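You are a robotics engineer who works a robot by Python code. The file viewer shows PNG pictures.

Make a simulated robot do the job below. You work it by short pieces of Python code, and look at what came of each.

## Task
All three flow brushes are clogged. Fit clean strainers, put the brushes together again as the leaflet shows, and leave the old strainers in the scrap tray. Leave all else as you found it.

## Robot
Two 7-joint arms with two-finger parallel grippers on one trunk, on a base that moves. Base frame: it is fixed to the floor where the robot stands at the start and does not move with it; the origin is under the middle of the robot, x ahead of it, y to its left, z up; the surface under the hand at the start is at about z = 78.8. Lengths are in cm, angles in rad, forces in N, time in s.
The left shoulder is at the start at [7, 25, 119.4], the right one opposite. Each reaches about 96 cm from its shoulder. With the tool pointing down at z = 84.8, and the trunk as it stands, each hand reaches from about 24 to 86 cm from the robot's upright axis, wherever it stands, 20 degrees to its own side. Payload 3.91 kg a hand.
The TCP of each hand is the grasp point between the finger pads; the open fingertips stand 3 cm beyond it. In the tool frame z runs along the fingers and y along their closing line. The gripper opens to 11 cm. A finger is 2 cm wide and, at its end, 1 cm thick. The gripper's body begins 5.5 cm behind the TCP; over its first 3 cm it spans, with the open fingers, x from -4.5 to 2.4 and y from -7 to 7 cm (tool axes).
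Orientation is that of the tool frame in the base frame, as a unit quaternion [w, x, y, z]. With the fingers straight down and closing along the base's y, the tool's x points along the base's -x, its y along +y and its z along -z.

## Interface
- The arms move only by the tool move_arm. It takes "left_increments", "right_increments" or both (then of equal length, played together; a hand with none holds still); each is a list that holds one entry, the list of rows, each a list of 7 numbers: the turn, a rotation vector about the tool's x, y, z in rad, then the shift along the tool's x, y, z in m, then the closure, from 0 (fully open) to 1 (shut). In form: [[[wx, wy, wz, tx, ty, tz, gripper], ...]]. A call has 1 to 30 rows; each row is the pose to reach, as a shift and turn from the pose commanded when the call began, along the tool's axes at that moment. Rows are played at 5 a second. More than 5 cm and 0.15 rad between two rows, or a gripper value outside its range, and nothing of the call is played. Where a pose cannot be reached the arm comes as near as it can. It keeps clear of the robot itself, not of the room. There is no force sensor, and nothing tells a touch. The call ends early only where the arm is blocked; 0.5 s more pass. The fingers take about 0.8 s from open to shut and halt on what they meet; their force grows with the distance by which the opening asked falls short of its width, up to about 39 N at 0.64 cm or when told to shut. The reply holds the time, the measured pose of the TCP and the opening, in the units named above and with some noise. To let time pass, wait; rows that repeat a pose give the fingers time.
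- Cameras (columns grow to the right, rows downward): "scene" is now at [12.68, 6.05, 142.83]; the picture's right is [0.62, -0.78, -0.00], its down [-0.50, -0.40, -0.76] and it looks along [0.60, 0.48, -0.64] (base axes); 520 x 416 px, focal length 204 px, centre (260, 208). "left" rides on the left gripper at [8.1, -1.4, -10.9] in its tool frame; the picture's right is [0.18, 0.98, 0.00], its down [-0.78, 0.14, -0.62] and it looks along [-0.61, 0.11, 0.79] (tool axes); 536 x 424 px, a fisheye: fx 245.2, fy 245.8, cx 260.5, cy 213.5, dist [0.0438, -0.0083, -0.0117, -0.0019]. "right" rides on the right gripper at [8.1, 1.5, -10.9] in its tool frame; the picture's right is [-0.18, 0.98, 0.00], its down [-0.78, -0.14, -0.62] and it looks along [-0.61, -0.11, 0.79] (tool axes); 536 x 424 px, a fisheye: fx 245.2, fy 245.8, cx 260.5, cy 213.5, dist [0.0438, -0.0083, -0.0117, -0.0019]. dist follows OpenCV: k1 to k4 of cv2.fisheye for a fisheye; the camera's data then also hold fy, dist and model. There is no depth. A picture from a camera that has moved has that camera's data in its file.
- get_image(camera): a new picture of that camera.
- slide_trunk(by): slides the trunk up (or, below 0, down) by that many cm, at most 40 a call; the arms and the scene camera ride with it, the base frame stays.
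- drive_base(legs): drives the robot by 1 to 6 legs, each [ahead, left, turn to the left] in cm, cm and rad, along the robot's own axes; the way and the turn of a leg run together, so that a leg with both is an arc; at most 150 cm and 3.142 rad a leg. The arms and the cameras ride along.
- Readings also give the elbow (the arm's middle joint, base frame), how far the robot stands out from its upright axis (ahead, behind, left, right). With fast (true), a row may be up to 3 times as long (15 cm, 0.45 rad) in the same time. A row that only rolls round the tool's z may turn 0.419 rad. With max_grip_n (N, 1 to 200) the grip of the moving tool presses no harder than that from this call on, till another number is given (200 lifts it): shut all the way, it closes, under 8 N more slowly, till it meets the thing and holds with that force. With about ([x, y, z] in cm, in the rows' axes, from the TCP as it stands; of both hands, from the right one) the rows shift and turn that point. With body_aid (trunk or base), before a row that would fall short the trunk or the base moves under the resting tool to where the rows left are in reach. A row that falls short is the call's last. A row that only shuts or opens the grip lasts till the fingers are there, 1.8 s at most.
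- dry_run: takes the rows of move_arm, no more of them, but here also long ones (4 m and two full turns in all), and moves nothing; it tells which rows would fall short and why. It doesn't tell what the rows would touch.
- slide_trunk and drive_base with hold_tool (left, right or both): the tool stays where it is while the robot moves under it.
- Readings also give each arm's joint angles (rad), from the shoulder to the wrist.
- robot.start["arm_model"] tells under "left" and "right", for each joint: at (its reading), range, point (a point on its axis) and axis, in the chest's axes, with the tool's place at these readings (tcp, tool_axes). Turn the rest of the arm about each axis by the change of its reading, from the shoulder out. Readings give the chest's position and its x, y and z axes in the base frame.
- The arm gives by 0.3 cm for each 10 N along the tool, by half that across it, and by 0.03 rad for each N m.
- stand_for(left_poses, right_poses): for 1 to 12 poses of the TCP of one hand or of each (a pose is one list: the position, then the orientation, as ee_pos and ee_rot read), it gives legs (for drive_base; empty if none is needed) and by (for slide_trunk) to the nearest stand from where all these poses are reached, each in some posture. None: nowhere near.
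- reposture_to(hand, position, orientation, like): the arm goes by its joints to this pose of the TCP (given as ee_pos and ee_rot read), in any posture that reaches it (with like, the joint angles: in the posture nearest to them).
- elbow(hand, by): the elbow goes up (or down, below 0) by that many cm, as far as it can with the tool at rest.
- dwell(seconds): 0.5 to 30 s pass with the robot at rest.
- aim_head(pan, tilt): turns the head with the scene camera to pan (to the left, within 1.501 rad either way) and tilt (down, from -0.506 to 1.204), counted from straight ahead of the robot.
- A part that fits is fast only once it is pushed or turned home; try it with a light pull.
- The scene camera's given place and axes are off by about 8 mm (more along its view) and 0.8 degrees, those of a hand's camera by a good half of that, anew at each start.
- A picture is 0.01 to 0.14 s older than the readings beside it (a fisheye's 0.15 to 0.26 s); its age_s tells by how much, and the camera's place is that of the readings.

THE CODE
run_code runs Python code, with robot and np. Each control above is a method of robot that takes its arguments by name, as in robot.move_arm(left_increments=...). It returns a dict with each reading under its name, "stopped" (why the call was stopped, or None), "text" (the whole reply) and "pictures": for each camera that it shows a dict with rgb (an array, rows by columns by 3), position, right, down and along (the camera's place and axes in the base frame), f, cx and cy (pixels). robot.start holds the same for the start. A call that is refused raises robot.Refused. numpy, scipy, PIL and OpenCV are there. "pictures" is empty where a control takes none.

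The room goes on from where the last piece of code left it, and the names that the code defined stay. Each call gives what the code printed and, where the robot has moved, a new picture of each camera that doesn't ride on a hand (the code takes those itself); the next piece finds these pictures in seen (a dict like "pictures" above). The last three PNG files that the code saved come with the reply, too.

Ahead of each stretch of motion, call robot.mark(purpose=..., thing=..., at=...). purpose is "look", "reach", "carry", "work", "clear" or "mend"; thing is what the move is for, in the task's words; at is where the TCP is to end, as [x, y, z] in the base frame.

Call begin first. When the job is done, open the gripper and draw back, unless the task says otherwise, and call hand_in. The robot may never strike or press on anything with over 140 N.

Request:
begin()

```text
The code runs in /workdir/runs/start0.
time_s: 0.0
left_ee_pos: [29.42, 40.73, 94.75]
left_ee_rot: [-0.002, 0.0, 1.0, -0.001]
left_finger_gap: 10.99
left_joint angles: [-0.496, 1.096, 0.503, 2.517, 1.288, -1.878, 0.67]
left_elbow: [0.18, 61.34, 103.22]
right_ee_pos: [49.57, 6.82, 104.53]
right_ee_rot: [-0.001, 0.001, 1.0, -0.001]
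right_finger_gap: 11.01
right_joint angles: [1.475, 0.162, -1.356, 1.731, -1.635, 1.782, -1.588]
right_elbow: [46.47, -29.67, 116.17]
trunk travel left (down, up): [-62.9, 31.1]
robot x, y, heading: [0.11, -0.09, -0.003]
stands out: [54.5, 29.0, 69.8, 35.5]
chest position: [0.36, 0.28, 119.38]
chest axes: [[1.0, 0.0, -0.0028], [0.0, 1.0, -0.0017], [0.0028, 0.0017, 1.0]]
head pan, tilt: [0.674, 0.698]
at 0 s; pictures: scene
```

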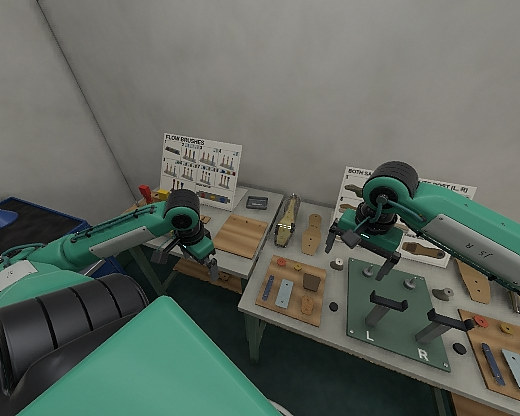

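```python
from PIL import Image
import cv2, json
print(robot.start.keys())
print(robot.start['text'])
print(robot.start['arm_model'])
def save(p,name,scale=2,crop=None):
    a=p['rgb'] if isinstance(p,dict) else p
    im=Image.fromarray(np.asarray(a).astype(np.uint8))
    if crop: im=im.crop(crop)
    im=im.resize((int(im.width*scale),int(im.height*scale)),Image.LANCZOS)
    im.save(name)
s=robot.get_image(camera='scene'); print(s['text'])
l=robot.get_image(camera='left'); print(l['text'])
r=robot.get_image(camera='right')
save(s['pictures']['scene'],'s.png',5,(110,110,330,330))
save(l['pictures']['left'],'l.png',2)
save(r['pictures']['right'],'r.png',2)
print({k:v for k,v in l['pictures']['left'].items() if k!='rgb'})
```

```text
dict_keys(['stopped', 'text', 'time_s', 'left_ee_pos', 'left_ee_rot', 'left_finger_gap', 'left_joint angles', 'left_elbow', 'right_ee_pos', 'right_ee_rot', 'right_finger_gap', 'right_joint angles', 'right_elbow', 'trunk travel left (down, up)', 'robot x, y, heading', 'stands out', 'chest position', 'chest axes', 'head pan, tilt', 'pictures', 'arm_model'])
time_s: 0.0
left_ee_pos: [29.42, 40.73, 94.75]
left_ee_rot: [-0.002, 0.0, 1.0, -0.001]
left_finger_gap: 10.99
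left_joint angles: [-0.496, 1.096, 0.503, 2.517, 1.288, -1.878, 0.67]
left_elbow: [0.18, 61.34, 103.22]
right_ee_pos: [49.57, 6.82, 104.53]
right_ee_rot: [-0.001, 0.001, 1.0, -0.001]
right_finger_gap: 11.01
right_joint angles: [1.475, 0.162, -1.356, 1.731, -1.635, 1.782, -1.588]
right_elbow: [46.47, -29.67, 116.17]
trunk travel left (down, up): [-62.9, 31.1]
robot x, y, heading: [0.11, -0.09, -0.003]
stands out: [54.5, 29.0, 69.8, 35.5]
chest position: [0.36, 0.28, 119.38]
chest axes: [[1.0, 0.0, -0.0028], [0.0, 1.0, -0.0017], [0.0028, 0.0017, 1.0]]
head pan, tilt: [0.674, 0.698]
{'left': {'at': [-0.49567, 1.09676, 0.503, 2.51607, 1.28735, -1.8778, 0.6709], 'range': [[-1.15192, 2.96706], [-0.40143, 2.56563], [-2.56563, 2.56563], [0.03491, 2.51327], [-2.86234, 2.86234], [-2.00713, 2.00713], [-3.00197, 3.00197]], 'point': [[6.67, 17.24, 0.08], [6.67, 24.8, 0.09], [4.08, 35.48, -4.71], [-0.02, 60.85, -16.01], [10.14, 55.23, -12.94], [28.9, 40.31, -5.3], [28.92, 40.32, -10.8]], 'axis': [[0.0, -1.0, -0.0017], [0.881, 0.0008, -0.4732], [0.216, -0.8904, 0.4007], [0.0558, -0.3984, -0.9155], [-0.7459, 0.5929, -0.3035], [-0.6216, -0.7833, -0.0025], [-0.0026, -0.0011, 1.0]], 'slides': [False, False, False, False, False, False, False], 'tcp': [28.95, 40.34, -24.3], 'tool_axes': [[-1.0, -0.0001, -0.0026], [-0.0001, 1.0, 0.0011], [0.0026, 0.0011, -1.0]]}, 'right': {'at': [1.47463, 0.16214, -1.35542, 1.73172, -1.6359, 1.78233, -1.58877], 'range': [[-1.15192, 2.96706], [-0.40143, 2.56563], [-2.56563, 2.56563], [0.03491, 2.51327], [-2.86234, 2.86234], [-2.00713, 2.00713], [-3.00197, 3.00197]], 'point': [[6.67, -17.64, 0.02], [6.67, -25.2, 0.01], [18.46, -27.14, -1.1], [46.33, -29.72, -3.28], [48.52, -18.16, -0.89], [48.95, 6.42, 4.44], [48.98, 6.43, -1.06]], 'axis': [[0.0, -1.0, -0.0017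], [-0.0933, 0.0017, -0.9956], [0.9826, -0.1612, -0.0923], [0.0568, -0.2125, 0.9755], [0.0171, 0.9771, 0.2119], [-0.9998, 0.0184, -0.0044], [0.0044, 0.0019, -1.0]], 'slides': [False, False, False, False, False, False, False], 'tcp': [49.04, 6.46, -14.56], 'tool_axes': [[-1.0, 0.0005, -0.0044], [0.0004, 1.0, 0.0019], [0.0044, 0.0019, -1.0]]}}
taken
taken
{'position': array([ 21.34,  39.28, 105.57]), 'right': array([-0.1778,  0.9841, -0.0012]), 'down': array([0.7772, 0.1412, 0.6131]), 'along': array([ 0.6036,  0.1081, -0.79  ]), 'f': 245.2, 'cx': 260.5, 'cy': 213.5, 'fy': 245.8, 'dist': array([ 0.0438, -0.0083, -0.0117, -0.0019]), 'model': 'fisheye', 'age_s': 0.223}
at 0 s; pictures: s.png, l.png, r.png
```

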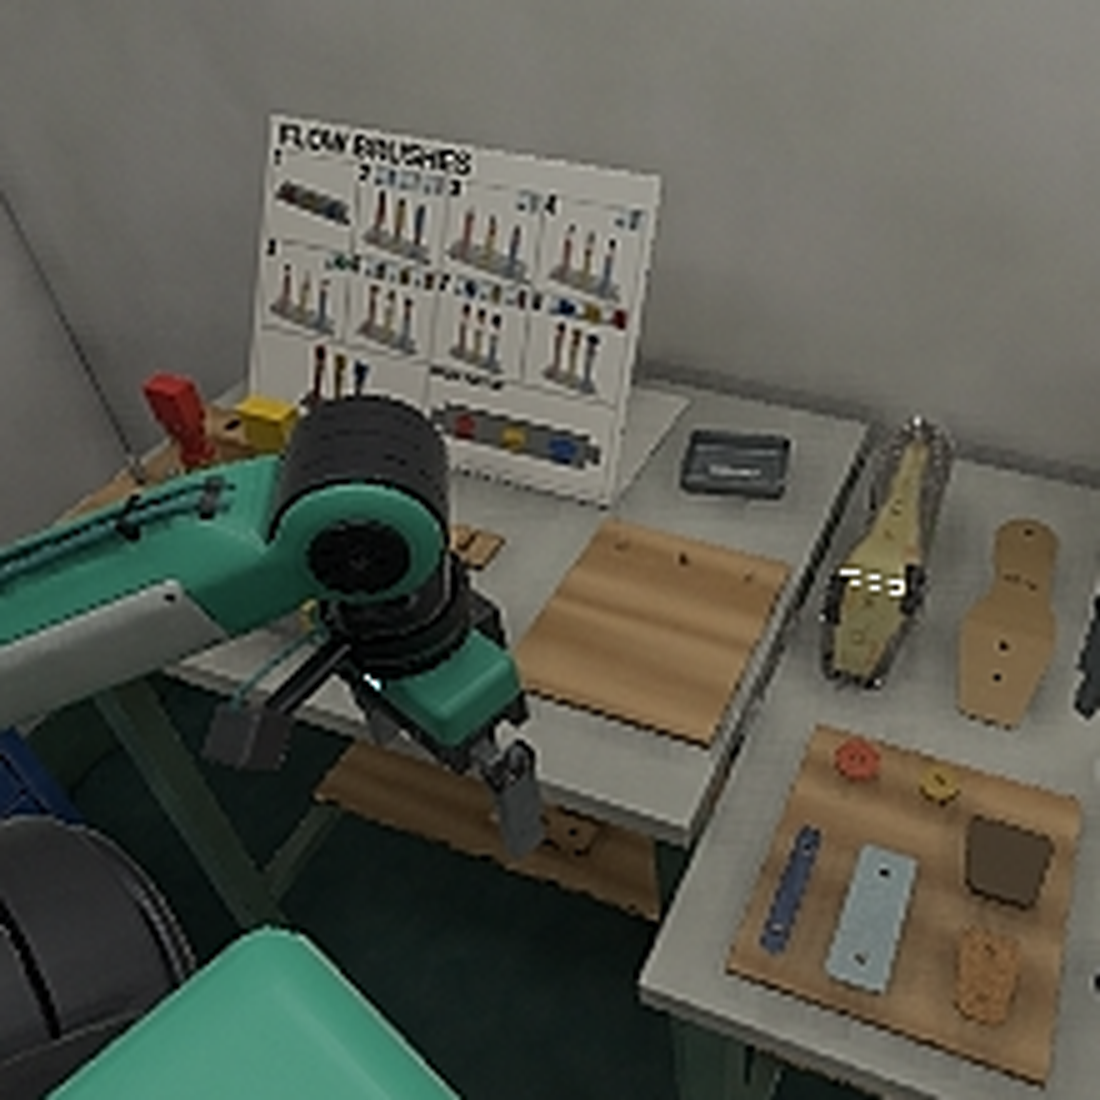

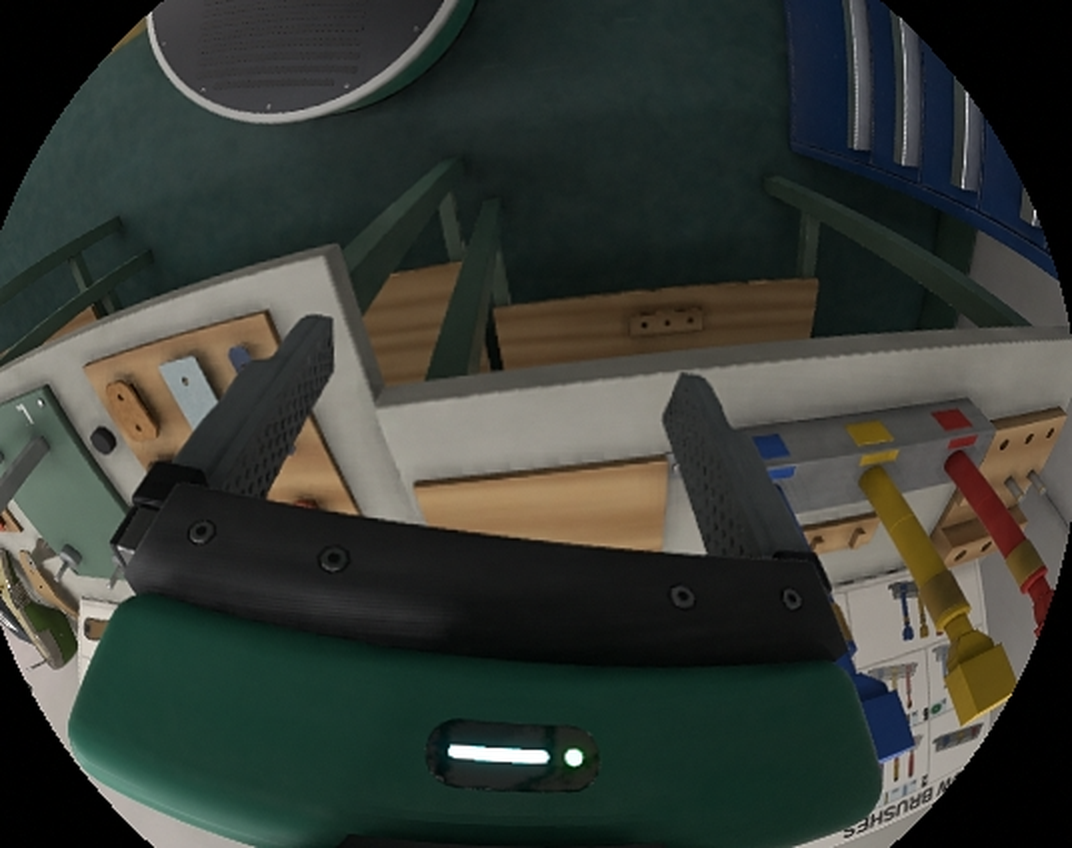

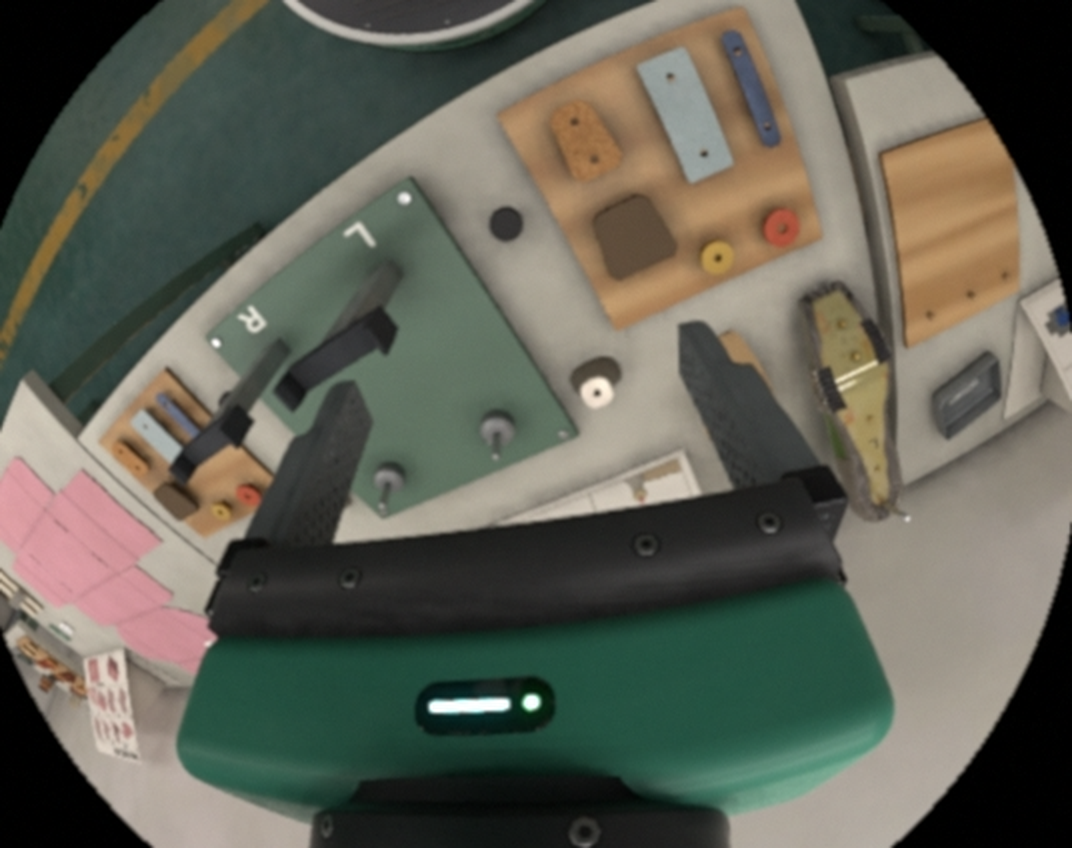

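```python
from scipy.spatial.transform import Rotation as Rot
def ray(p,u,v):
    f=p['f']; fy=p.get('fy',f)
    x=(u-p['cx'])/f; y=(v-p['cy'])/fy
    if p.get('model')=='fisheye':
        td=np.hypot(x,y); th=td; k=p['dist']
        for _ in range(30):
            g=th*(1+k[0]*th**2+k[1]*th**4+k[2]*th**6+k[3]*th**8)-td
            dg=1+3*k[0]*th**2+5*k[1]*th**4+7*k[2]*th**6+9*k[3]*th**8
            th-=g/dg
        s=np.sin(th)/max(td,1e-9)
        d=np.array([x*s,y*s,np.cos(th)])
    else:
        d=np.array([x,y,1.]); d/=np.linalg.norm(d)
    w=d[0]*np.array(p['right'])+d[1]*np.array(p['down'])+d[2]*np.array(p['along'])
    return np.array(p['position'],float), w/np.linalg.norm(w)
def onz(p,u,v,z):
    o,d=ray(p,u,v); return o+d*(z-o[2])/d[2]
def proj(p,P):
    P=np.asarray(P,float); q=P-np.array(p['position'])
    x=q@np.array(p['right']); y=q@np.array(p['down']); z=q@np.array(p['along'])
    f=p['f']; fy=p.get('fy',f)
    if p.get('model')=='fisheye':
        r=np.hypot(x,y); th=np.arctan2(r,z); k=p['dist']
        td=th*(1+k[0]*th**2+k[1]*th**4+k[2]*th**6+k[3]*th**8)
        s=td/np.maximum(r,1e-9)
        return np.stack([p['cx']+f*x*s,p['cy']+fy*y*s],-1)
    return np.stack([p['cx']+f*x/z,p['cy']+fy*y/z],-1)
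def tri(obs):
    A=np.zeros((3,3)); b=np.zeros(3); rs=[]
    for p,u,v in obs:
        o,d=ray(p,u,v); M=np.eye(3)-np.outer(d,d); A+=M; b+=M@o; rs.append((o,M))
    X=np.linalg.solve(A,b)
    return X,[float(np.linalg.norm(M@(X-o))) for o,M in rs]
S0=s['pictures']['scene']; L0=l['pictures']['left']; R0=r['pictures']['right']
def sc(x,y): return (110+x/5-0.5,110+y/5-0.5)
def h(x,y): return (x/2-0.5,y/2-0.5)
np.set_printoptions(precision=2,suppress=True,linewidth=150)
print('table corner',tri([(S0,*sc(690,830)),(L0,*h(378,407)),(R0,*h(845,97))]))
print('board front right',tri([(S0,*sc(708,743)),(L0,*h(416,486)),(R0,*h(884,154))]))
print('board back right',tri([(S0,*sc(790,563)),(R0,*h(908,344))]))
print('other table corner',tri([(S0,*sc(640,985)),(L0,*h(325,255))]))
print('yellow top',tri([(S0,*sc(265,408)),(L0,*h(988,690))]))
for n,q in dict(corner=(690,830),front2=(170,665),back=(868,425),leafR=(610,505),tray=(735,470),b1=(708,743),b2=(790,563),b3=(608,518),b4=(505,680)).items():
    print(n,onz(S0,*sc(*q),78.8))
for n,q in dict(blue=(770,445),yellow=(868,432),red=(950,418),edge=(1060,340),corner=(378,407),b=(667,462)).items():
    print(n,onz(L0,*h(*q),78.8),onz(L0,*h(*q),82))
```

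```text
table corner (array([41.67, 33.42, 78.64]), [1.130658450752624, 0.5511008449139453, 0.8389441840703492])
board front right (array([46.48, 36.29, 80.66]), [0.7112725798443971, 0.36277109154382753, 0.5122268814536369])
board back right (array([67.04, 45.1 , 77.61]), [0.3215992089645771, 0.32159920896456523])
other table corner (array([31.  , 29.41, 78.81]), [0.3210714733012544, 0.3210714733012465])
yellow top (array([ 37.04,  68.04, 101.83]), [0.4508251577075508, 0.45082515770753884])
corner [40.65 33.98 78.8 ]
front2 [25.56 76.86 78.8 ]
back [88.31 50.75 78.8 ]
leafR [62.04 62.96 78.8 ]
tray [73.67 56.95 78.8 ]
b1 [47.   37.74 78.8 ]
b2 [66.43 44.62 78.8 ]
b3 [60.58 61.77 78.8 ]
b4 [41.48 54.39 78.8 ]
blue [40.01 62.01 78.8 ] [37.78 59.3  82.  ]
yellow [37.14 70.89 78.8 ] [35.25 67.11 82.  ]
red [33.9  80.14 78.8 ] [32.4  75.26 82.  ]
edge [21.95 92.15 78.8 ] [21.88 85.83 82.  ]
corner [41.77 32.9  78.8 ] [39.33 33.66 82.  ]
b [43.02 54.23 78.8 ] [40.43 52.45 82.  ]
at 0 s; pictures: none, as the robot has not moved
```

```python
TH=0.34
EA=np.array([np.cos(TH),np.sin(TH),0]); EL=np.array([-np.sin(TH),np.cos(TH),0]); EZ=np.array([0,0,1.])
def T(P): P=np.asarray(P); return np.array([P@EA,P@EL,P[2]])
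def B(a,l,z): return a*EA+l*EL+z*EZ
print('cab bottom corner',T(onz(L0,*h(795,150),0)),T(onz(L0,*h(790,10),0)),T(onz(L0,*h(1060,280),0)))
for z in (70,80,90):
    print(z,[T(onz(S0,u,v,z)) for u,v in [(88,221),(12,197),(40,250),(125,272)]])
robot.mark(purpose='look',thing='flow brushes and the room beside their table',at=[29.4,40.7,94.8])
r_=robot.aim_head(pan=1.3,tilt=0.62); print(r_['text'])
S1=r_['pictures'].get('scene') or robot.get_image(camera='scene')['pictures']['scene']
save(S1,'s.png',2.5)
```

```text
cab bottom corner [47.83 87.91  0.  ] [15.8  88.43  0.  ] [ 79.78 211.9    0.  ]
70 [array([ 56.78, 110.2 ,  70.  ]), array([ 57.12, 172.05,  70.  ]), array([ 36.1 , 112.96,  70.  ]), array([39.85, 68.19, 70.  ])]
80 [array([50.9 , 95.27, 80.  ]), array([ 51.2 , 148.63,  80.  ]), array([33.06, 97.65, 80.  ]), array([36.29, 59.03, 80.  ])]
90 [array([45.03, 80.34, 90.  ]), array([ 45.27, 125.21,  90.  ]), array([30.02, 82.34, 90.  ]), array([32.74, 49.87, 90.  ])]
time_s: 1.4
left_ee_pos: [29.45, 40.76, 94.75]
left_ee_rot: [-0.002, 0.0, 1.0, -0.002]
left_finger_gap: 10.99
left_joint angles: [-0.496, 1.098, 0.503, 2.515, 1.288, -1.878, 0.67]
left_elbow: [0.18, 61.34, 103.22]
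right_ee_pos: [49.58, 6.83, 104.55]
right_ee_rot: [-0.001, 0.001, 1.0, -0.001]
right_finger_gap: 11.01
right_joint angles: [1.475, 0.161, -1.356, 1.73, -1.635, 1.784, -1.59]
right_elbow: [46.89, -29.64, 116.18]
trunk travel left (down, up): [-62.9, 31.1]
robot x, y, heading: [0.11, -0.09, -0.003]
stands out: [54.5, 29.0, 69.9, 35.5]
chest position: [0.36, 0.29, 119.38]
chest axes: [[1.0, 0.0, -0.0028], [0.0, 1.0, -0.0017], [0.0028, 0.0017, 1.0]]
head pan, tilt: [1.3, 0.62]
at 1 s; pictures: scene, s.png
```

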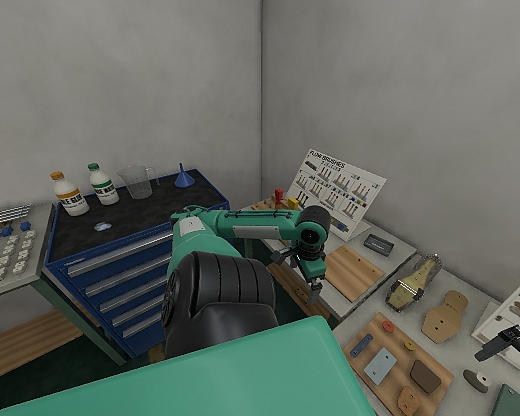

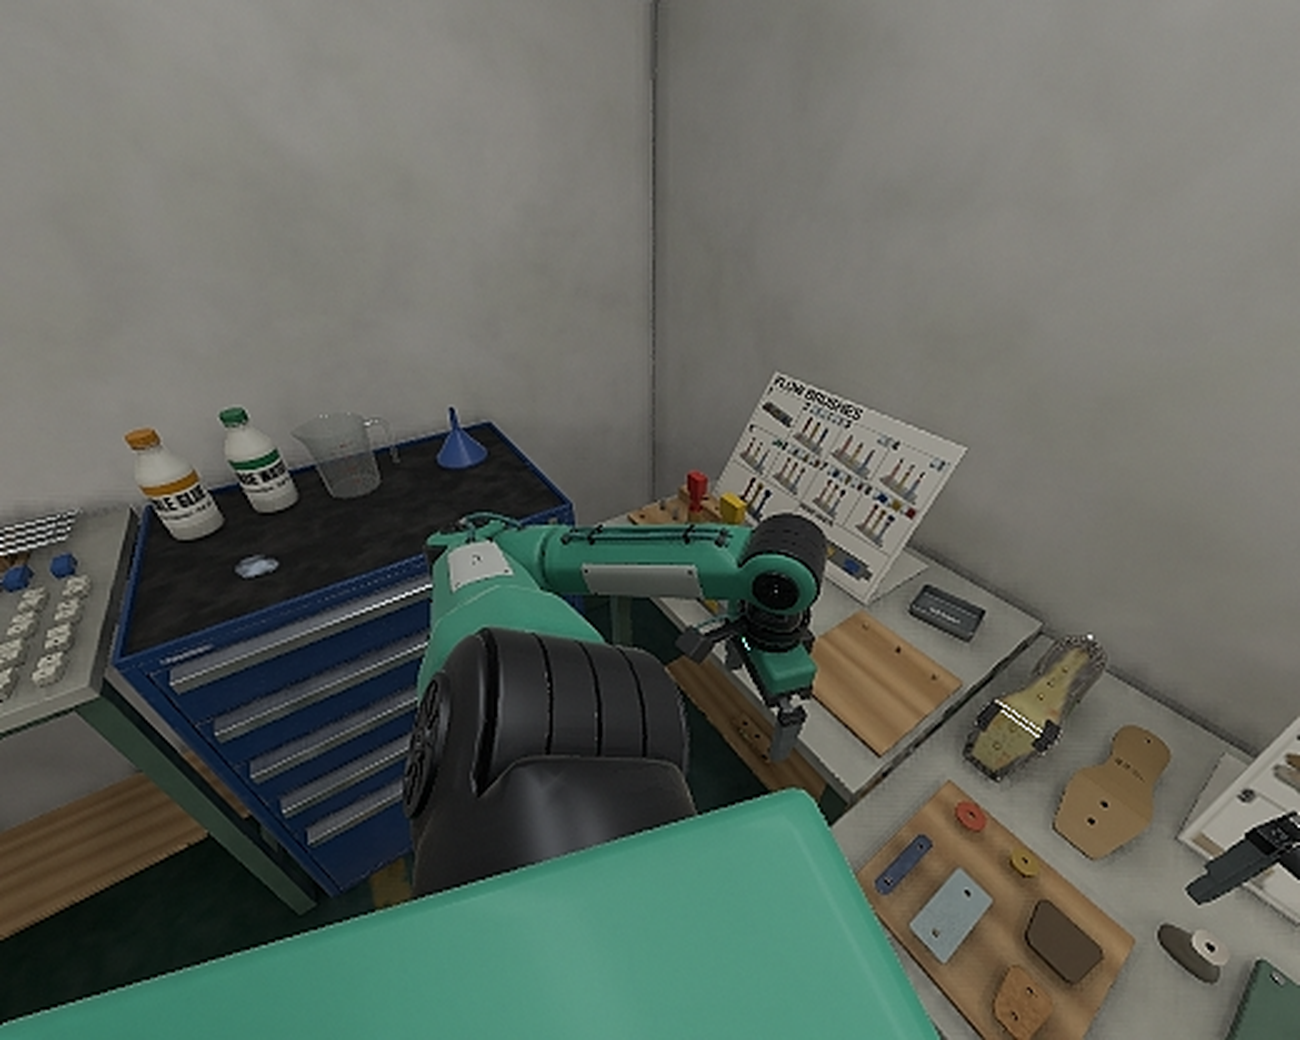

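```python
def s1(x,y): return (x/2.5-0.5,y/2.5-0.5)
for z in (82,85,88):
    print(z,'cab corner',T(onz(S1,*s1(572,503),z)),T(onz(S1,*s1(115,662),z)),'jug',T(onz(S1,*s1(352,490),z)),'bottle',T(onz(S1,*s1(275,505),z)),T(onz(S1,*s1(198,532),z)),'funnel',T(onz(S1,*s1(462,460),z)))
print('leaflet TR',T(tri([(S0,*sc(662,175)),(S1,*s1(968,447))])[0]))
print('leaflet bottom R',T(onz(S1,*s1(872,600),78.8)),'table left corner',T(onz(S1,*s1(605,521),78.8)))
def q2R(q): return Rot.from_quat([q[1],q[2],q[3],q[0]]).as_matrix()
def R2q(R): q=Rot.from_matrix(R).as_quat(); return [float(q[3]),float(q[0]),float(q[1]),float(q[2])]
CMD={}; GRIP={'left':0.,'right':0.}; LAST=r_
def sync(r,hands=('left','right')):
    for hd in hands: CMD[hd]=(np.array(r[hd+'_ee_pos'],float),q2R(r[hd+'_ee_rot']))
sync(r_)
def rows_from(hand,poses,start=None):
    p0,R0_=start or CMD[hand]; out=[]
    for p,R,g in poses:
        out.append([*map(float,Rot.from_matrix(R0_.T@R).as_rotvec()),*map(float,R0_.T@(p-p0)/100),float(np.clip(g,0,1))])
    return out
def path(hand,wps,v=4.0,w=0.12,n=None,blend=2.0,ease=True):
    """wps: list of (pos,R or None,grip or None); returns row poses along a corner-rounded path"""
    p,R=CMD[hand]; g=GRIP[hand]; P=[];Rs=[];G=[];cost=[]
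    P.append(p);Rs.append(R);G.append(g);cost.append(0)
    for wp in wps:
        p1=np.array(wp[0],float); R1=wp[1] if len(wp)>1 and wp[1] is not None else R
        g1=wp[2] if len(wp)>2 and wp[2] is not None else g
        vv=wp[3] if len(wp)>3 else v
        rv=Rot.from_matrix(R.T@R1).as_rotvec()
        ww=w*2.7 if np.hypot(rv[0],rv[1])<1e-3 and np.linalg.norm(p1-p)<1e-3 else w
        c=max(np.linalg.norm(p1-p)/vv,np.linalg.norm(rv)/ww,1e-3)
        m=max(2,int(c*20))
        for i in range(1,m+1):
            t=i/m; P.append(p+(p1-p)*t); Rs.append(R@Rot.from_rotvec(rv*t).as_matrix()); G.append(g+(g1-g)*t); cost.append(c/m)
        p,R,g=p1,R1,g1
    cum=np.cumsum(cost); tot=cum[-1]; P=np.array(P)
    if n is None: n=max(1,int(np.ceil(tot+(1.5 if ease and tot>1.5 else 0))))
    ts=np.arange(1,n+1)/n
    if ease and n>=4:
        a=min(0.3,1.5/n); vm=1/(1-a)
        ts=np.where(ts<a,0.5*vm*ts**2/a,np.where(ts>1-a,1-0.5*vm*(1-ts)**2/a,vm*(ts-a/2)))
    out=[]
    for t in ts:
        x=t*tot; i=int(np.clip(np.searchsorted(cum,x),1,len(cum)-1)); f=(x-cum[i-1])/max(cum[i]-cum[i-1],1e-9); f=min(max(f,0),1)
        Rr=Rs[i-1]@Rot.from_rotvec(Rot.from_matrix(Rs[i-1].T@Rs[i]).as_rotvec()*f).as_matrix()
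        out.append((P[i-1]+(P[i]-P[i-1])*f,Rr,G[i-1]+(G[i]-G[i-1])*f))
    return out
def play(left=None,right=None,verbose=True,**kw):
    global LAST
    d={k:list(v) for k,v in (('left',left),('right',right)) if v}
    n=max(len(v) for v in d.values())
    for k in d: d[k]+= [d[k][-1]]*(n-len(d[k]))
    for i in range(0,n,30):
        args={k+'_increments':[rows_from(k,v[i:i+30])] for k,v in d.items()}
        r=robot.move_arm(**args,**kw); LAST=r
        for k,v in d.items():
            e=v[i:i+30][-1]; CMD[k]=(e[0].copy(),e[1].copy()); GRIP[k]=e[2]
        if r['stopped']:
            print('STOPPED',r['stopped']); print(r['text']); sync(r,list(d)); break
    if verbose:
        for k in d:
            pm=np.array(r[k+'_ee_pos']); Rm=q2R(r[k+'_ee_rot'])
            print(k,'t',r['time_s'],'T',T(pm),'err',T(pm-CMD[k][0]),'rot err',np.round(Rot.from_matrix(CMD[k][1].T@Rm).as_rotvec()*1000),'gap',r[k+'_finger_gap'],'q',r[k+'_joint angles'])
    return r
def dry(left=None,right=None):
    d={k:v for k,v in (('left',left),('right',right)) if v}
    r=robot.dry_run(**{k+'_increments':[rows_from(k,v)] for k,v in d.items()}); print(r['text']); return r
RD=np.diag([-1.,1,-1])
def ori(yaw=0,pitch=0,base=TH):
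    # yaw about z (from table heading), pitch: fingers swing forward from straight down
    return Rot.from_euler('z',base+yaw).as_matrix()@Rot.from_euler('y',-pitch).as_matrix()@RD
pl=path('left',[([27,28,110],ori(0,0.45,0))]); pr=path('right',[([32,-22,108],ori(0,0,0))])
dry(left=pl); dry(right=pr)
```

```text
82 cab corner [49.56 92.35 82.  ] [-26.86  93.4   82.  ] jug [ 11.13 125.95  82.  ] bottle [ -3.73 128.91  82.  ] [-17.29 126.47  82.  ] funnel [ 36.19 125.49  82.  ]
85 cab corner [47.66 88.16 85.  ] [-25.03  89.16  85.  ] jug [ 11.11 120.12  85.  ] bottle [ -3.03 122.94  85.  ] [-15.93 120.62  85.  ] funnel [ 34.95 119.68  85.  ]
88 cab corner [45.77 83.97 88.  ] [-23.2   84.92  88.  ] jug [ 11.08 114.29  88.  ] bottle [ -2.32 116.97  88.  ] [-14.56 114.76  88.  ] funnel [ 33.71 113.87  88.  ]
leaflet TR [ 87.87  34.95 108.64]
leaflet bottom R [80.83 37.79 78.8 ] table left corner [54.14 86.33 78.8 ]
left hand would fall short: row 1, 2, 3, 4, 5, 6, 7 (row 1: joint 4 at its end (1 is at the shoulder); short by 1.1 cm and 0.017 rad; the last pose is in reach with the trunk moved by -20.0 cm; with body_aid the robot looks for a place from which the rows are in reach)
right hand would fall short: row 9, 10 (row 9: joint 4 at its end (1 is at the shoulder); short by 1.3 cm and 0.0 rad; the last pose is in reach with the trunk moved by -5.0 cm; with body_aid the robot looks for a place from which the rows are in reach)
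at 1 s; pictures: scene
```

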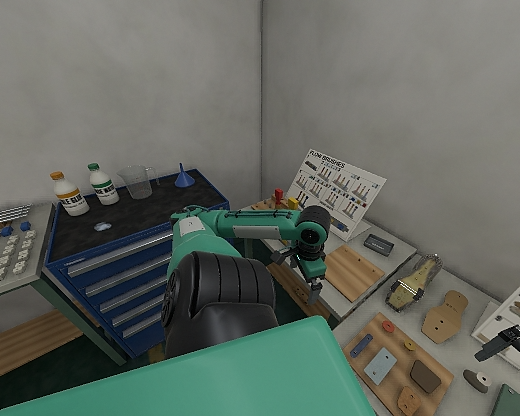

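```python
pr=path('right',[([38,-24,105],None)])
d=dry(right=pr)
if 'short' not in d['text']:
    robot.mark(purpose='clear',thing='right hand, out of the way of the flow brushes',at=[38,-24,105])
    play(right=pr)
    goal=B(2,34,0)
    robot.mark(purpose='reach',thing='flow brushes (stand before their table)',at=list(B(31.4,74.7,94.8)))
    r_=robot.drive_base(legs=[[float(goal[0]),float(goal[1]),TH]]); print(r_['text']); sync(r_)
    r_=robot.aim_head(pan=0.25,tilt=0.72); print(r_['text']); sync(r_)
    S2=robot.get_image(camera='scene')['pictures']['scene']
    L2=robot.get_image(camera='left')['pictures']['left']
    save(S2,'s.png',5,(140,110,380,300)); save(L2,'l.png',2)
```

```text
every row is in reach
right t 4.5 T [ 27.81 -35.42 104.96] err [-0.01 -0.12 -0.04] rot err [0. 0. 0.] gap 11.01 q [1.443, 1.072, -1.271, 2.417, -1.47, 1.742, -1.796]
time_s: 7.2
left_ee_pos: [-0.44, 79.39, 94.73]
left_ee_rot: [-0.002, -0.166, 0.986, -0.002]
left_finger_gap: 10.99
left_joint angles: [-0.497, 1.094, 0.499, 2.512, 1.283, -1.874, 0.665]
left_elbow: [-35.12, 88.66, 103.4]
right_ee_pos: [28.86, 21.03, 104.94]
right_ee_rot: [-0.001, -0.166, 0.986, -0.002]
right_finger_gap: 11.01
right_joint angles: [1.443, 1.073, -1.271, 2.417, -1.47, 1.742, -1.798]
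right_elbow: [30.2, -15.7, 117.39]
trunk travel left (down, up): [-63.1, 30.9]
robot x, y, heading: [-15.33, 31.16, 0.336]
stands out: [42.7, 29.0, 69.7, 66.4]
chest position: [-14.96, 31.42, 119.66]
chest axes: [[0.945, 0.3272, -0.0019], [-0.3272, 0.945, -0.001], [0.0014, 0.0016, 1.0]]
head pan, tilt: [1.3, 0.62]
time_s: 8.9
left_ee_pos: [-0.57, 79.34, 94.79]
left_ee_rot: [-0.002, -0.166, 0.986, -0.002]
left_finger_gap: 10.99
left_joint angles: [-0.497, 1.094, 0.499, 2.512, 1.283, -1.874, 0.665]
left_elbow: [-34.76, 88.85, 102.98]
right_ee_pos: [28.84, 20.88, 104.91]
right_ee_rot: [-0.001, -0.166, 0.986, -0.001]
right_finger_gap: 11.01
right_joint angles: [1.443, 1.073, -1.271, 2.417, -1.47, 1.742, -1.798]
right_elbow: [30.29, -15.62, 117.63]
trunk travel left (down, up): [-63.1, 30.9]
robot x, y, heading: [-15.32, 31.15, 0.336]
stands out: [42.8, 29.0, 69.7, 66.5]
chest position: [-14.86, 31.38, 119.48]
chest axes: [[0.9451, 0.3269, -0.0021], [-0.3269, 0.9451, -0.0004], [0.0018, 0.001, 1.0]]
head pan, tilt: [0.248, 0.721]
at 9 s; pictures: scene, s.png, l.png
```

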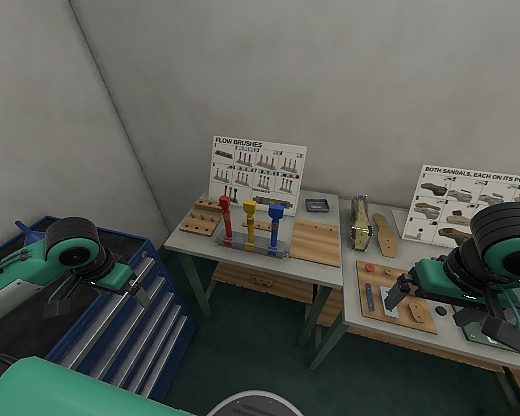

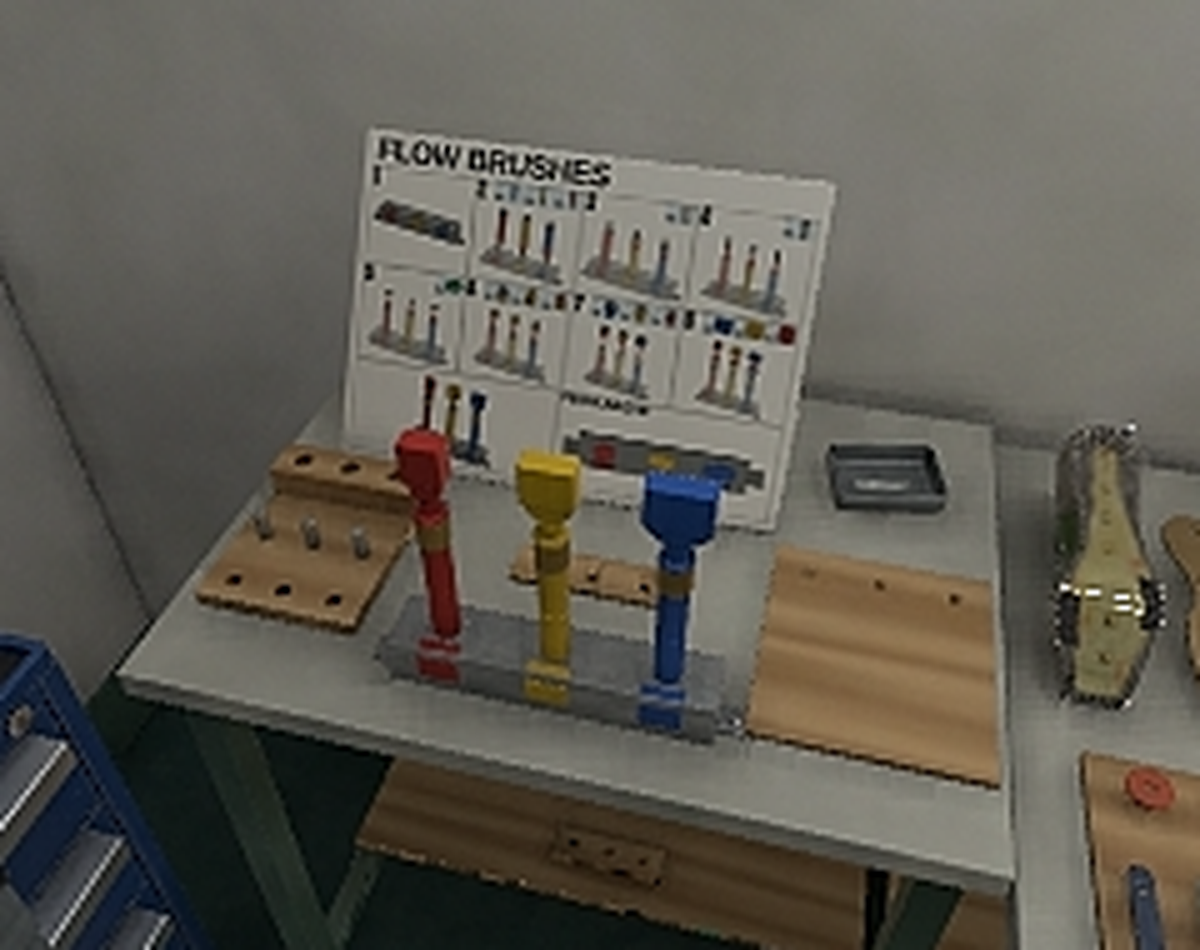

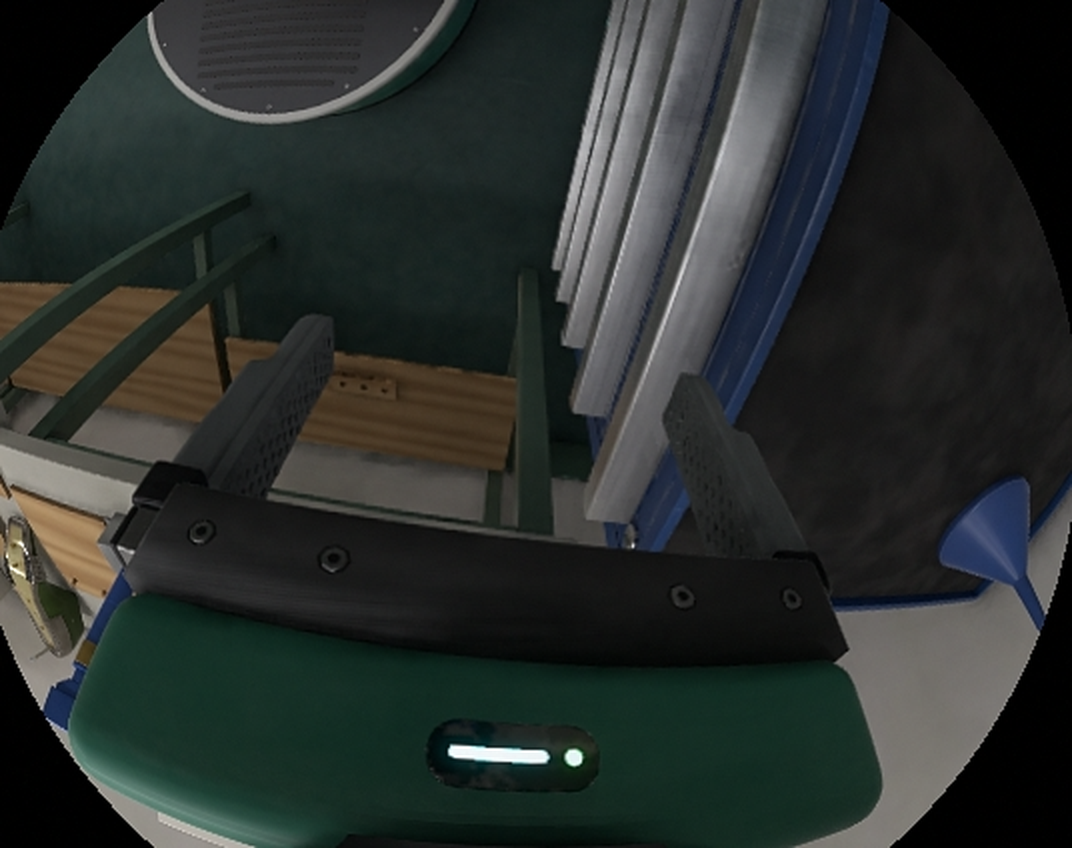

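```python
def c2(x,y): return (140+x/5-0.5,110+y/5-0.5)
def tp(name,obs):
    X,e=tri(obs); print(name,T(X),np.round(e,2)); return X
tp('leaf TL',[(S0,*sc(272,114)),(S2,*c2(369,128))])
tp('leaf TR',[(S0,*sc(662,175)),(S2,*c2(836,183))])
tp('leaf BR',[(S0,*sc(610,505)),(S2,*c2(775,530))])
tp('red top',[(S0,*sc(170,380)),(S2,*c2(422,437))])
tp('yel top',[(S0,*sc(265,405)),(S2,*c2(548,459)),(L0,*h(988,690))])
tp('blue top',[(S2,*c2(682,482)),(L0,*h(890,745))])
tp('tray',[(S0,*sc(737,460)),(S2,*c2(886,472))])
tp('corner',[(S0,*sc(690,830)),(S2,*c2(1008,878)),(L0,*h(378,407))])
tp('board BR',[(S0,*sc(790,563)),(S2,*c2(990,582)),(R0,*h(908,344))])
for n,q in dict(lb_fl=(197,598),lb_fr=(355,630),hole1=(234,580),hole2=(283,590),hole3=(334,600),pin1=(265,537),pin2=(312,546),pin3=(361,556),strip_l=(512,577),peg2=(592,580),peg3=(644,590),rh1=(809,572),rh2=(880,585),rh3=(955,599),tl=(120,672)).items():
    print(n,T(onz(S2,*c2(*q),79.5)))
for ll,aa,zz,pt in [(54,68,110,0.75),(54,70,108,0.85)]:
    pl=path('left',[(B(38,68,108),ori(0,0.3)),(B(aa,ll,zz),ori(0,pt))]); dry(left=pl)
```

```text
leaf TL [ 93.2   78.7  106.83] [0.06 0.06]
leaf TR [ 92.65  37.11 106.48] [0.14 0.14]
leaf BR [77.48 37.53 80.76] [0. 0.]
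red top [ 57.39  60.15 102.42] [0.05 0.05]
yel top [ 57.84  51.96 101.82] [0.47 0.04 0.44]
blue top [ 56.91  43.31 102.34] [0.13 0.13]
tray [87.05 28.38 81.38] [0.05 0.05]
corner [49.09 18.33 80.14] [0.24 0.67 0.59]
board BR [76.49 19.19 79.53] [0.5  0.25 0.49]
lb_fl [58.94 83.76 79.5 ]
lb_fr [58.84 69.4  79.5 ]
hole1 [61.57 81.79 79.5 ]
hole2 [61.51 77.17 79.5 ]
hole3 [61.48 72.48 79.5 ]
pin1 [67.04 81.75 79.5 ]
pin2 [66.99 77.16 79.5 ]
pin3 [66.86 72.42 79.5 ]
strip_l [67.59 58.79 79.5 ]
peg2 [68.89 52.03 79.5 ]
peg3 [68.81 47.47 79.5 ]
rh1 [74.28 34.09 79.5 ]
rh2 [74.17 28.08 79.5 ]
rh3 [74.03 21.9  79.5 ]
tl [50.45 85.47 79.5 ]
every row is in reach
every row is in reach
at 9 s; pictures: scene
```

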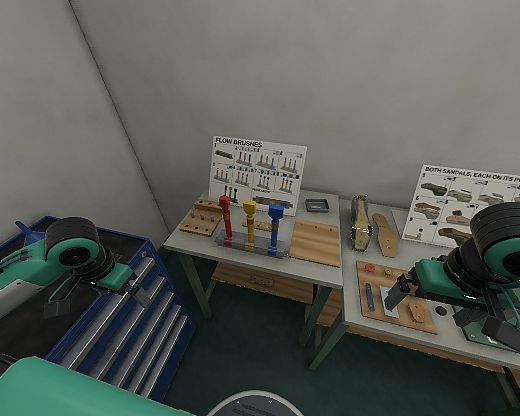

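```python
def pic(cam='left',n=1):
    ps=[robot.get_image(camera=cam)['pictures'][cam] for _ in range(n)]
    p=dict(ps[-1]); p['rgb']=np.mean([q['rgb'].astype(np.float32) for q in ps],0)
    for k in ('position','right','down','along'): p[k]=np.mean([q[k] for q in ps],0)
    return p
def savef(p,name,scale=2,crop=None,flip=True,gain=1.0):
    a=np.clip(np.asarray(p['rgb'],float)*gain,0,255).astype(np.uint8); im=Image.fromarray(a)
    if crop: im=im.crop(crop)
    im=im.resize((int(im.width*scale),int(im.height*scale)),Image.BICUBIC)
    if flip: im=im.rotate(180)
    im.save(name)
pl=path('left',[(B(38,66,100),ori(0,0.25)),(B(50,54,110),ori(0,0.7))]); d=dry(left=pl)
if 'short' not in d['text']:
    robot.mark(purpose='look',thing='flow brushes and the leaflet',at=list(B(50,54,110)))
    play(left=pl)
    L3=pic('left',4); savef(L3,'l.png',2.5)
```

```text
every row is in reach
left t 12.7 T [ 49.88  53.69 110.21] err [-0.12 -0.31  0.21] rot err [ 1. -4. -1.] gap 10.99 q [-0.768, 2.4, 0.826, 2.314, 1.122, -1.04, 1.676]
at 13 s; pictures: scene, l.png
```

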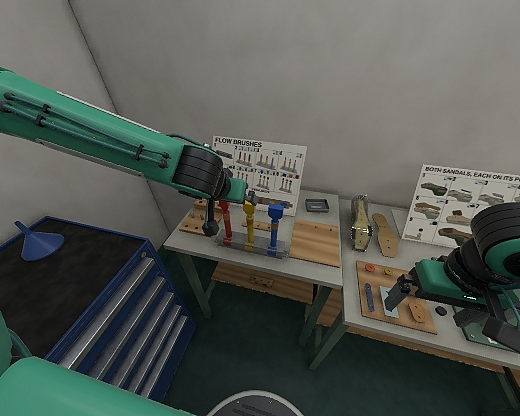

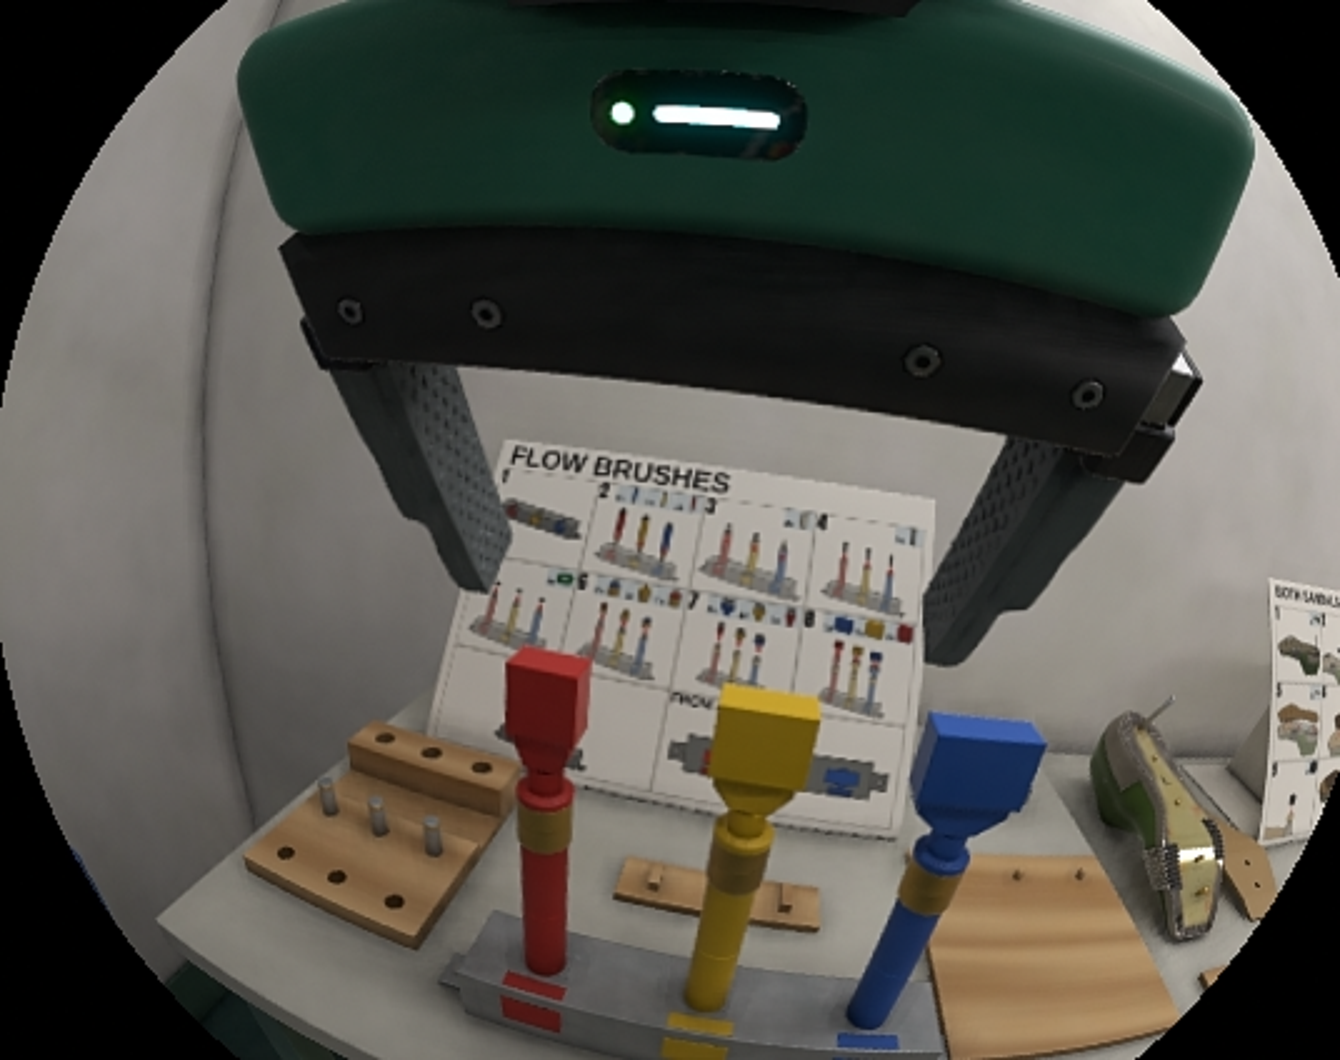

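```python
Rl=ori(0,0.72); cam_off=Rl@np.array([8.1,-1.4,-10.9]); print(T(cam_off))
goal=B(68,57.5,110)-cam_off; print(T(goal))
pl=path('left',[(goal,Rl)]); d=dry(left=pl)
print('cam low point on way',min((p+R@np.array([8.1,-1.4,-10.9]))[2] for p,R,g in pl))
if 'short' not in d['text']:
    robot.mark(purpose='look',thing='leaflet',at=list(goal))
    play(left=pl)
    L4=pic('left',8); savef(L4,'l.png',2.5)
```

```text
[-13.28  -1.4    2.85]
[ 81.28  58.9  107.15]
left hand would fall short: row 9, 10 (row 9: joint 1, 2 at its end (1 is at the shoulder); short by 3.5 cm and 0.0 rad; another posture of the arm reaches the last pose; with body_aid the robot looks for a place from which the rows are in reach)
cam low point on way 110.0
at 13 s; pictures: scene
```

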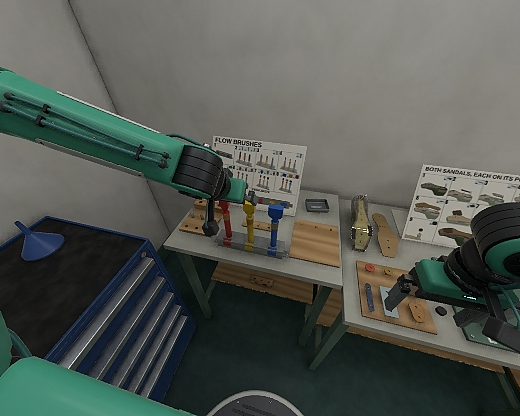

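```python
AM=robot.start['arm_model']
def chest(r=None):
    r=r or LAST; return np.array(r['chest position']),np.array(r['chest axes']).T
def fk(hand,q,r=None,full=False):
    m=AM[hand]; R=np.eye(3); t=np.zeros(3); pts=[]
    for i in range(7):
        ax=np.array(m['axis'][i]); ax=ax/np.linalg.norm(ax); pt=np.array(m['point'][i])
        pts.append(R@pt+t)
        Ri=Rot.from_rotvec(ax*(q[i]-m['at'][i])).as_matrix()
        t=t+R@(pt-Ri@pt); R=R@Ri
    cp,cR=chest(r)
    p=cp+cR@(R@np.array(m['tcp'])+t); Rt=cR@R@np.array(m['tool_axes']).T
    if full: return p,Rt,[cp+cR@x for x in pts]
    return p,Rt
p,R,pts=fk('left',LAST['left_joint angles'],full=True); print(T(p),T(LAST['left_ee_pos']),T(pts[3]),T(LAST['left_elbow']))
from scipy.optimize import least_squares
def ik(hand,p,R,q0,wq=0.02,r=None):
    lo,hi=np.array(AM[hand]['range']).T
    def f(q):
        pp,RR=fk(hand,q,r); return np.r_[pp-p,30*Rot.from_matrix(R.T@RR).as_rotvec(),wq*(q-q0)]
    s=least_squares(f,np.clip(q0,lo+0.02,hi-0.02),bounds=(lo+0.01,hi-0.01)); return s.x,np.linalg.norm(s.fun[:6])
rng=np.random.default_rng(0); lo,hi=np.array(AM['left']['range']).T
for name,(p,R) in dict(look=(goal,Rl),now=CMD['left'],grasp=(B(57.5,52,100),ori(0,0))).items():
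    print(name)
    for k in range(14):
        q,e=ik('left',p,R,rng.uniform(lo,hi)*0.7)
        if e<0.1: print('  ',q,'elbow',T(fk('left',q,full=True)[2][3]),'margin %.2f'%min((q-lo).min(),(hi-q).min()))
```

```text
[ 49.55  53.49 110.43] [ 49.88  53.69 110.21] [ 25.69  84.95 140.67] [ 25.9   85.21 140.79]
look
   [ 1.9   0.51 -2.15  1.22  1.45 -0.75  0.88] elbow [ 37.63  76.92 130.37] margin 0.41
   [ 2.08 -0.35  2.56  1.22 -1.79 -0.51 -0.85] elbow [ 37.31  46.35 136.52] margin 0.01
   [ 1.16 -0.39  0.68  1.22 -0.58 -1.38 -0.43] elbow [ 38.14  44.89 105.94] margin 0.01
   [ 1.16 -0.39  0.68  1.22 -0.58 -1.38 -0.43] elbow [ 38.14  44.89 105.94] margin 0.01
   [ 1.43  0.56 -1.27  1.22 -2.19  1.16 -2.46] elbow [ 38.05  78.78 115.53] margin 0.54
   [ 1.7   0.58 -1.75  1.22 -1.93  0.95 -2.33] elbow [ 37.83  79.18 123.69] margin 0.67
   [ 1.8   0.55 -1.94  1.22 -1.83  0.86 -2.29] elbow [ 37.74  78.44 126.83] margin 0.63
   [ 1.16  0.4  -0.69  1.22  0.58 -1.38  0.45] elbow [ 38.28  73.42 106.16] margin 0.63
   [ 1.32  0.52 -1.05  1.22  0.82 -1.25  0.61] elbow [ 38.14  77.44 111.84] margin 0.76
   [ 2.04 -0.39  2.46  1.22  1.45  0.57  2.28] elbow [ 37.34  44.85 135.2 ] margin 0.01
now
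   [ 0.91  0.62 -0.62  2.3   0.69 -2.    0.95] elbow [ 30.72  81.24 100.43] margin 0.01
   [ 1.99  0.9  -1.89  2.3   1.07 -1.31  1.5 ] elbow [ 27.75  89.27 129.9 ] margin 0.21
   [ 0.91  0.62 -0.62  2.3   0.69 -2.    0.95] elbow [ 30.72  81.24 100.43] margin 0.01
   [ 1.25  0.85 -1.05  2.3   0.9  -1.73  1.23] elbow [ 30.1   88.02 112.03] margin 0.21
   [-0.64  2.51  0.64  2.3   1.13 -0.87  1.75] elbow [ 24.41  81.67 145.24] margin 0.06
grasp
   [ 1.09  0.53 -0.89  1.67  1.16 -2.    0.92] elbow [ 35.34  77.86 104.41] margin 0.01
   [ 1.09  0.53 -0.89  1.67  1.16 -2.    0.92] elbow [ 35.34  77.86 104.41] margin 0.01
   [ 1.18  0.59 -1.04  1.67  1.27 -1.9   0.96] elbow [ 35.62  79.67 107.67] margin 0.11
   [ 1.09  0.53 -0.89  1.67  1.16 -2.    0.92] elbow [ 35.34  77.86 104.41] margin 0.01
   [ 1.47  0.66 -1.44  1.67  1.5  -1.64  1.01] elbow [ 36.05  82.11 116.49] margin 0.36
   [ 1.3   0.63 -1.2   1.67  1.37 -1.79  0.98] elbow [ 35.85  81.08 111.34] margin 0.22
   [ 1.09  0.53 -0.89  1.67  1.16 -2.    0.92] elbow [ 35.34  77.86 104.41] margin 0.01
   [ 1.74  0.65 -1.82  1.67 -1.45  1.41 -2.14] elbow [ 36.1   81.69 124.75] margin 0.60
at 13 s; pictures: none, as the robot has not moved
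```

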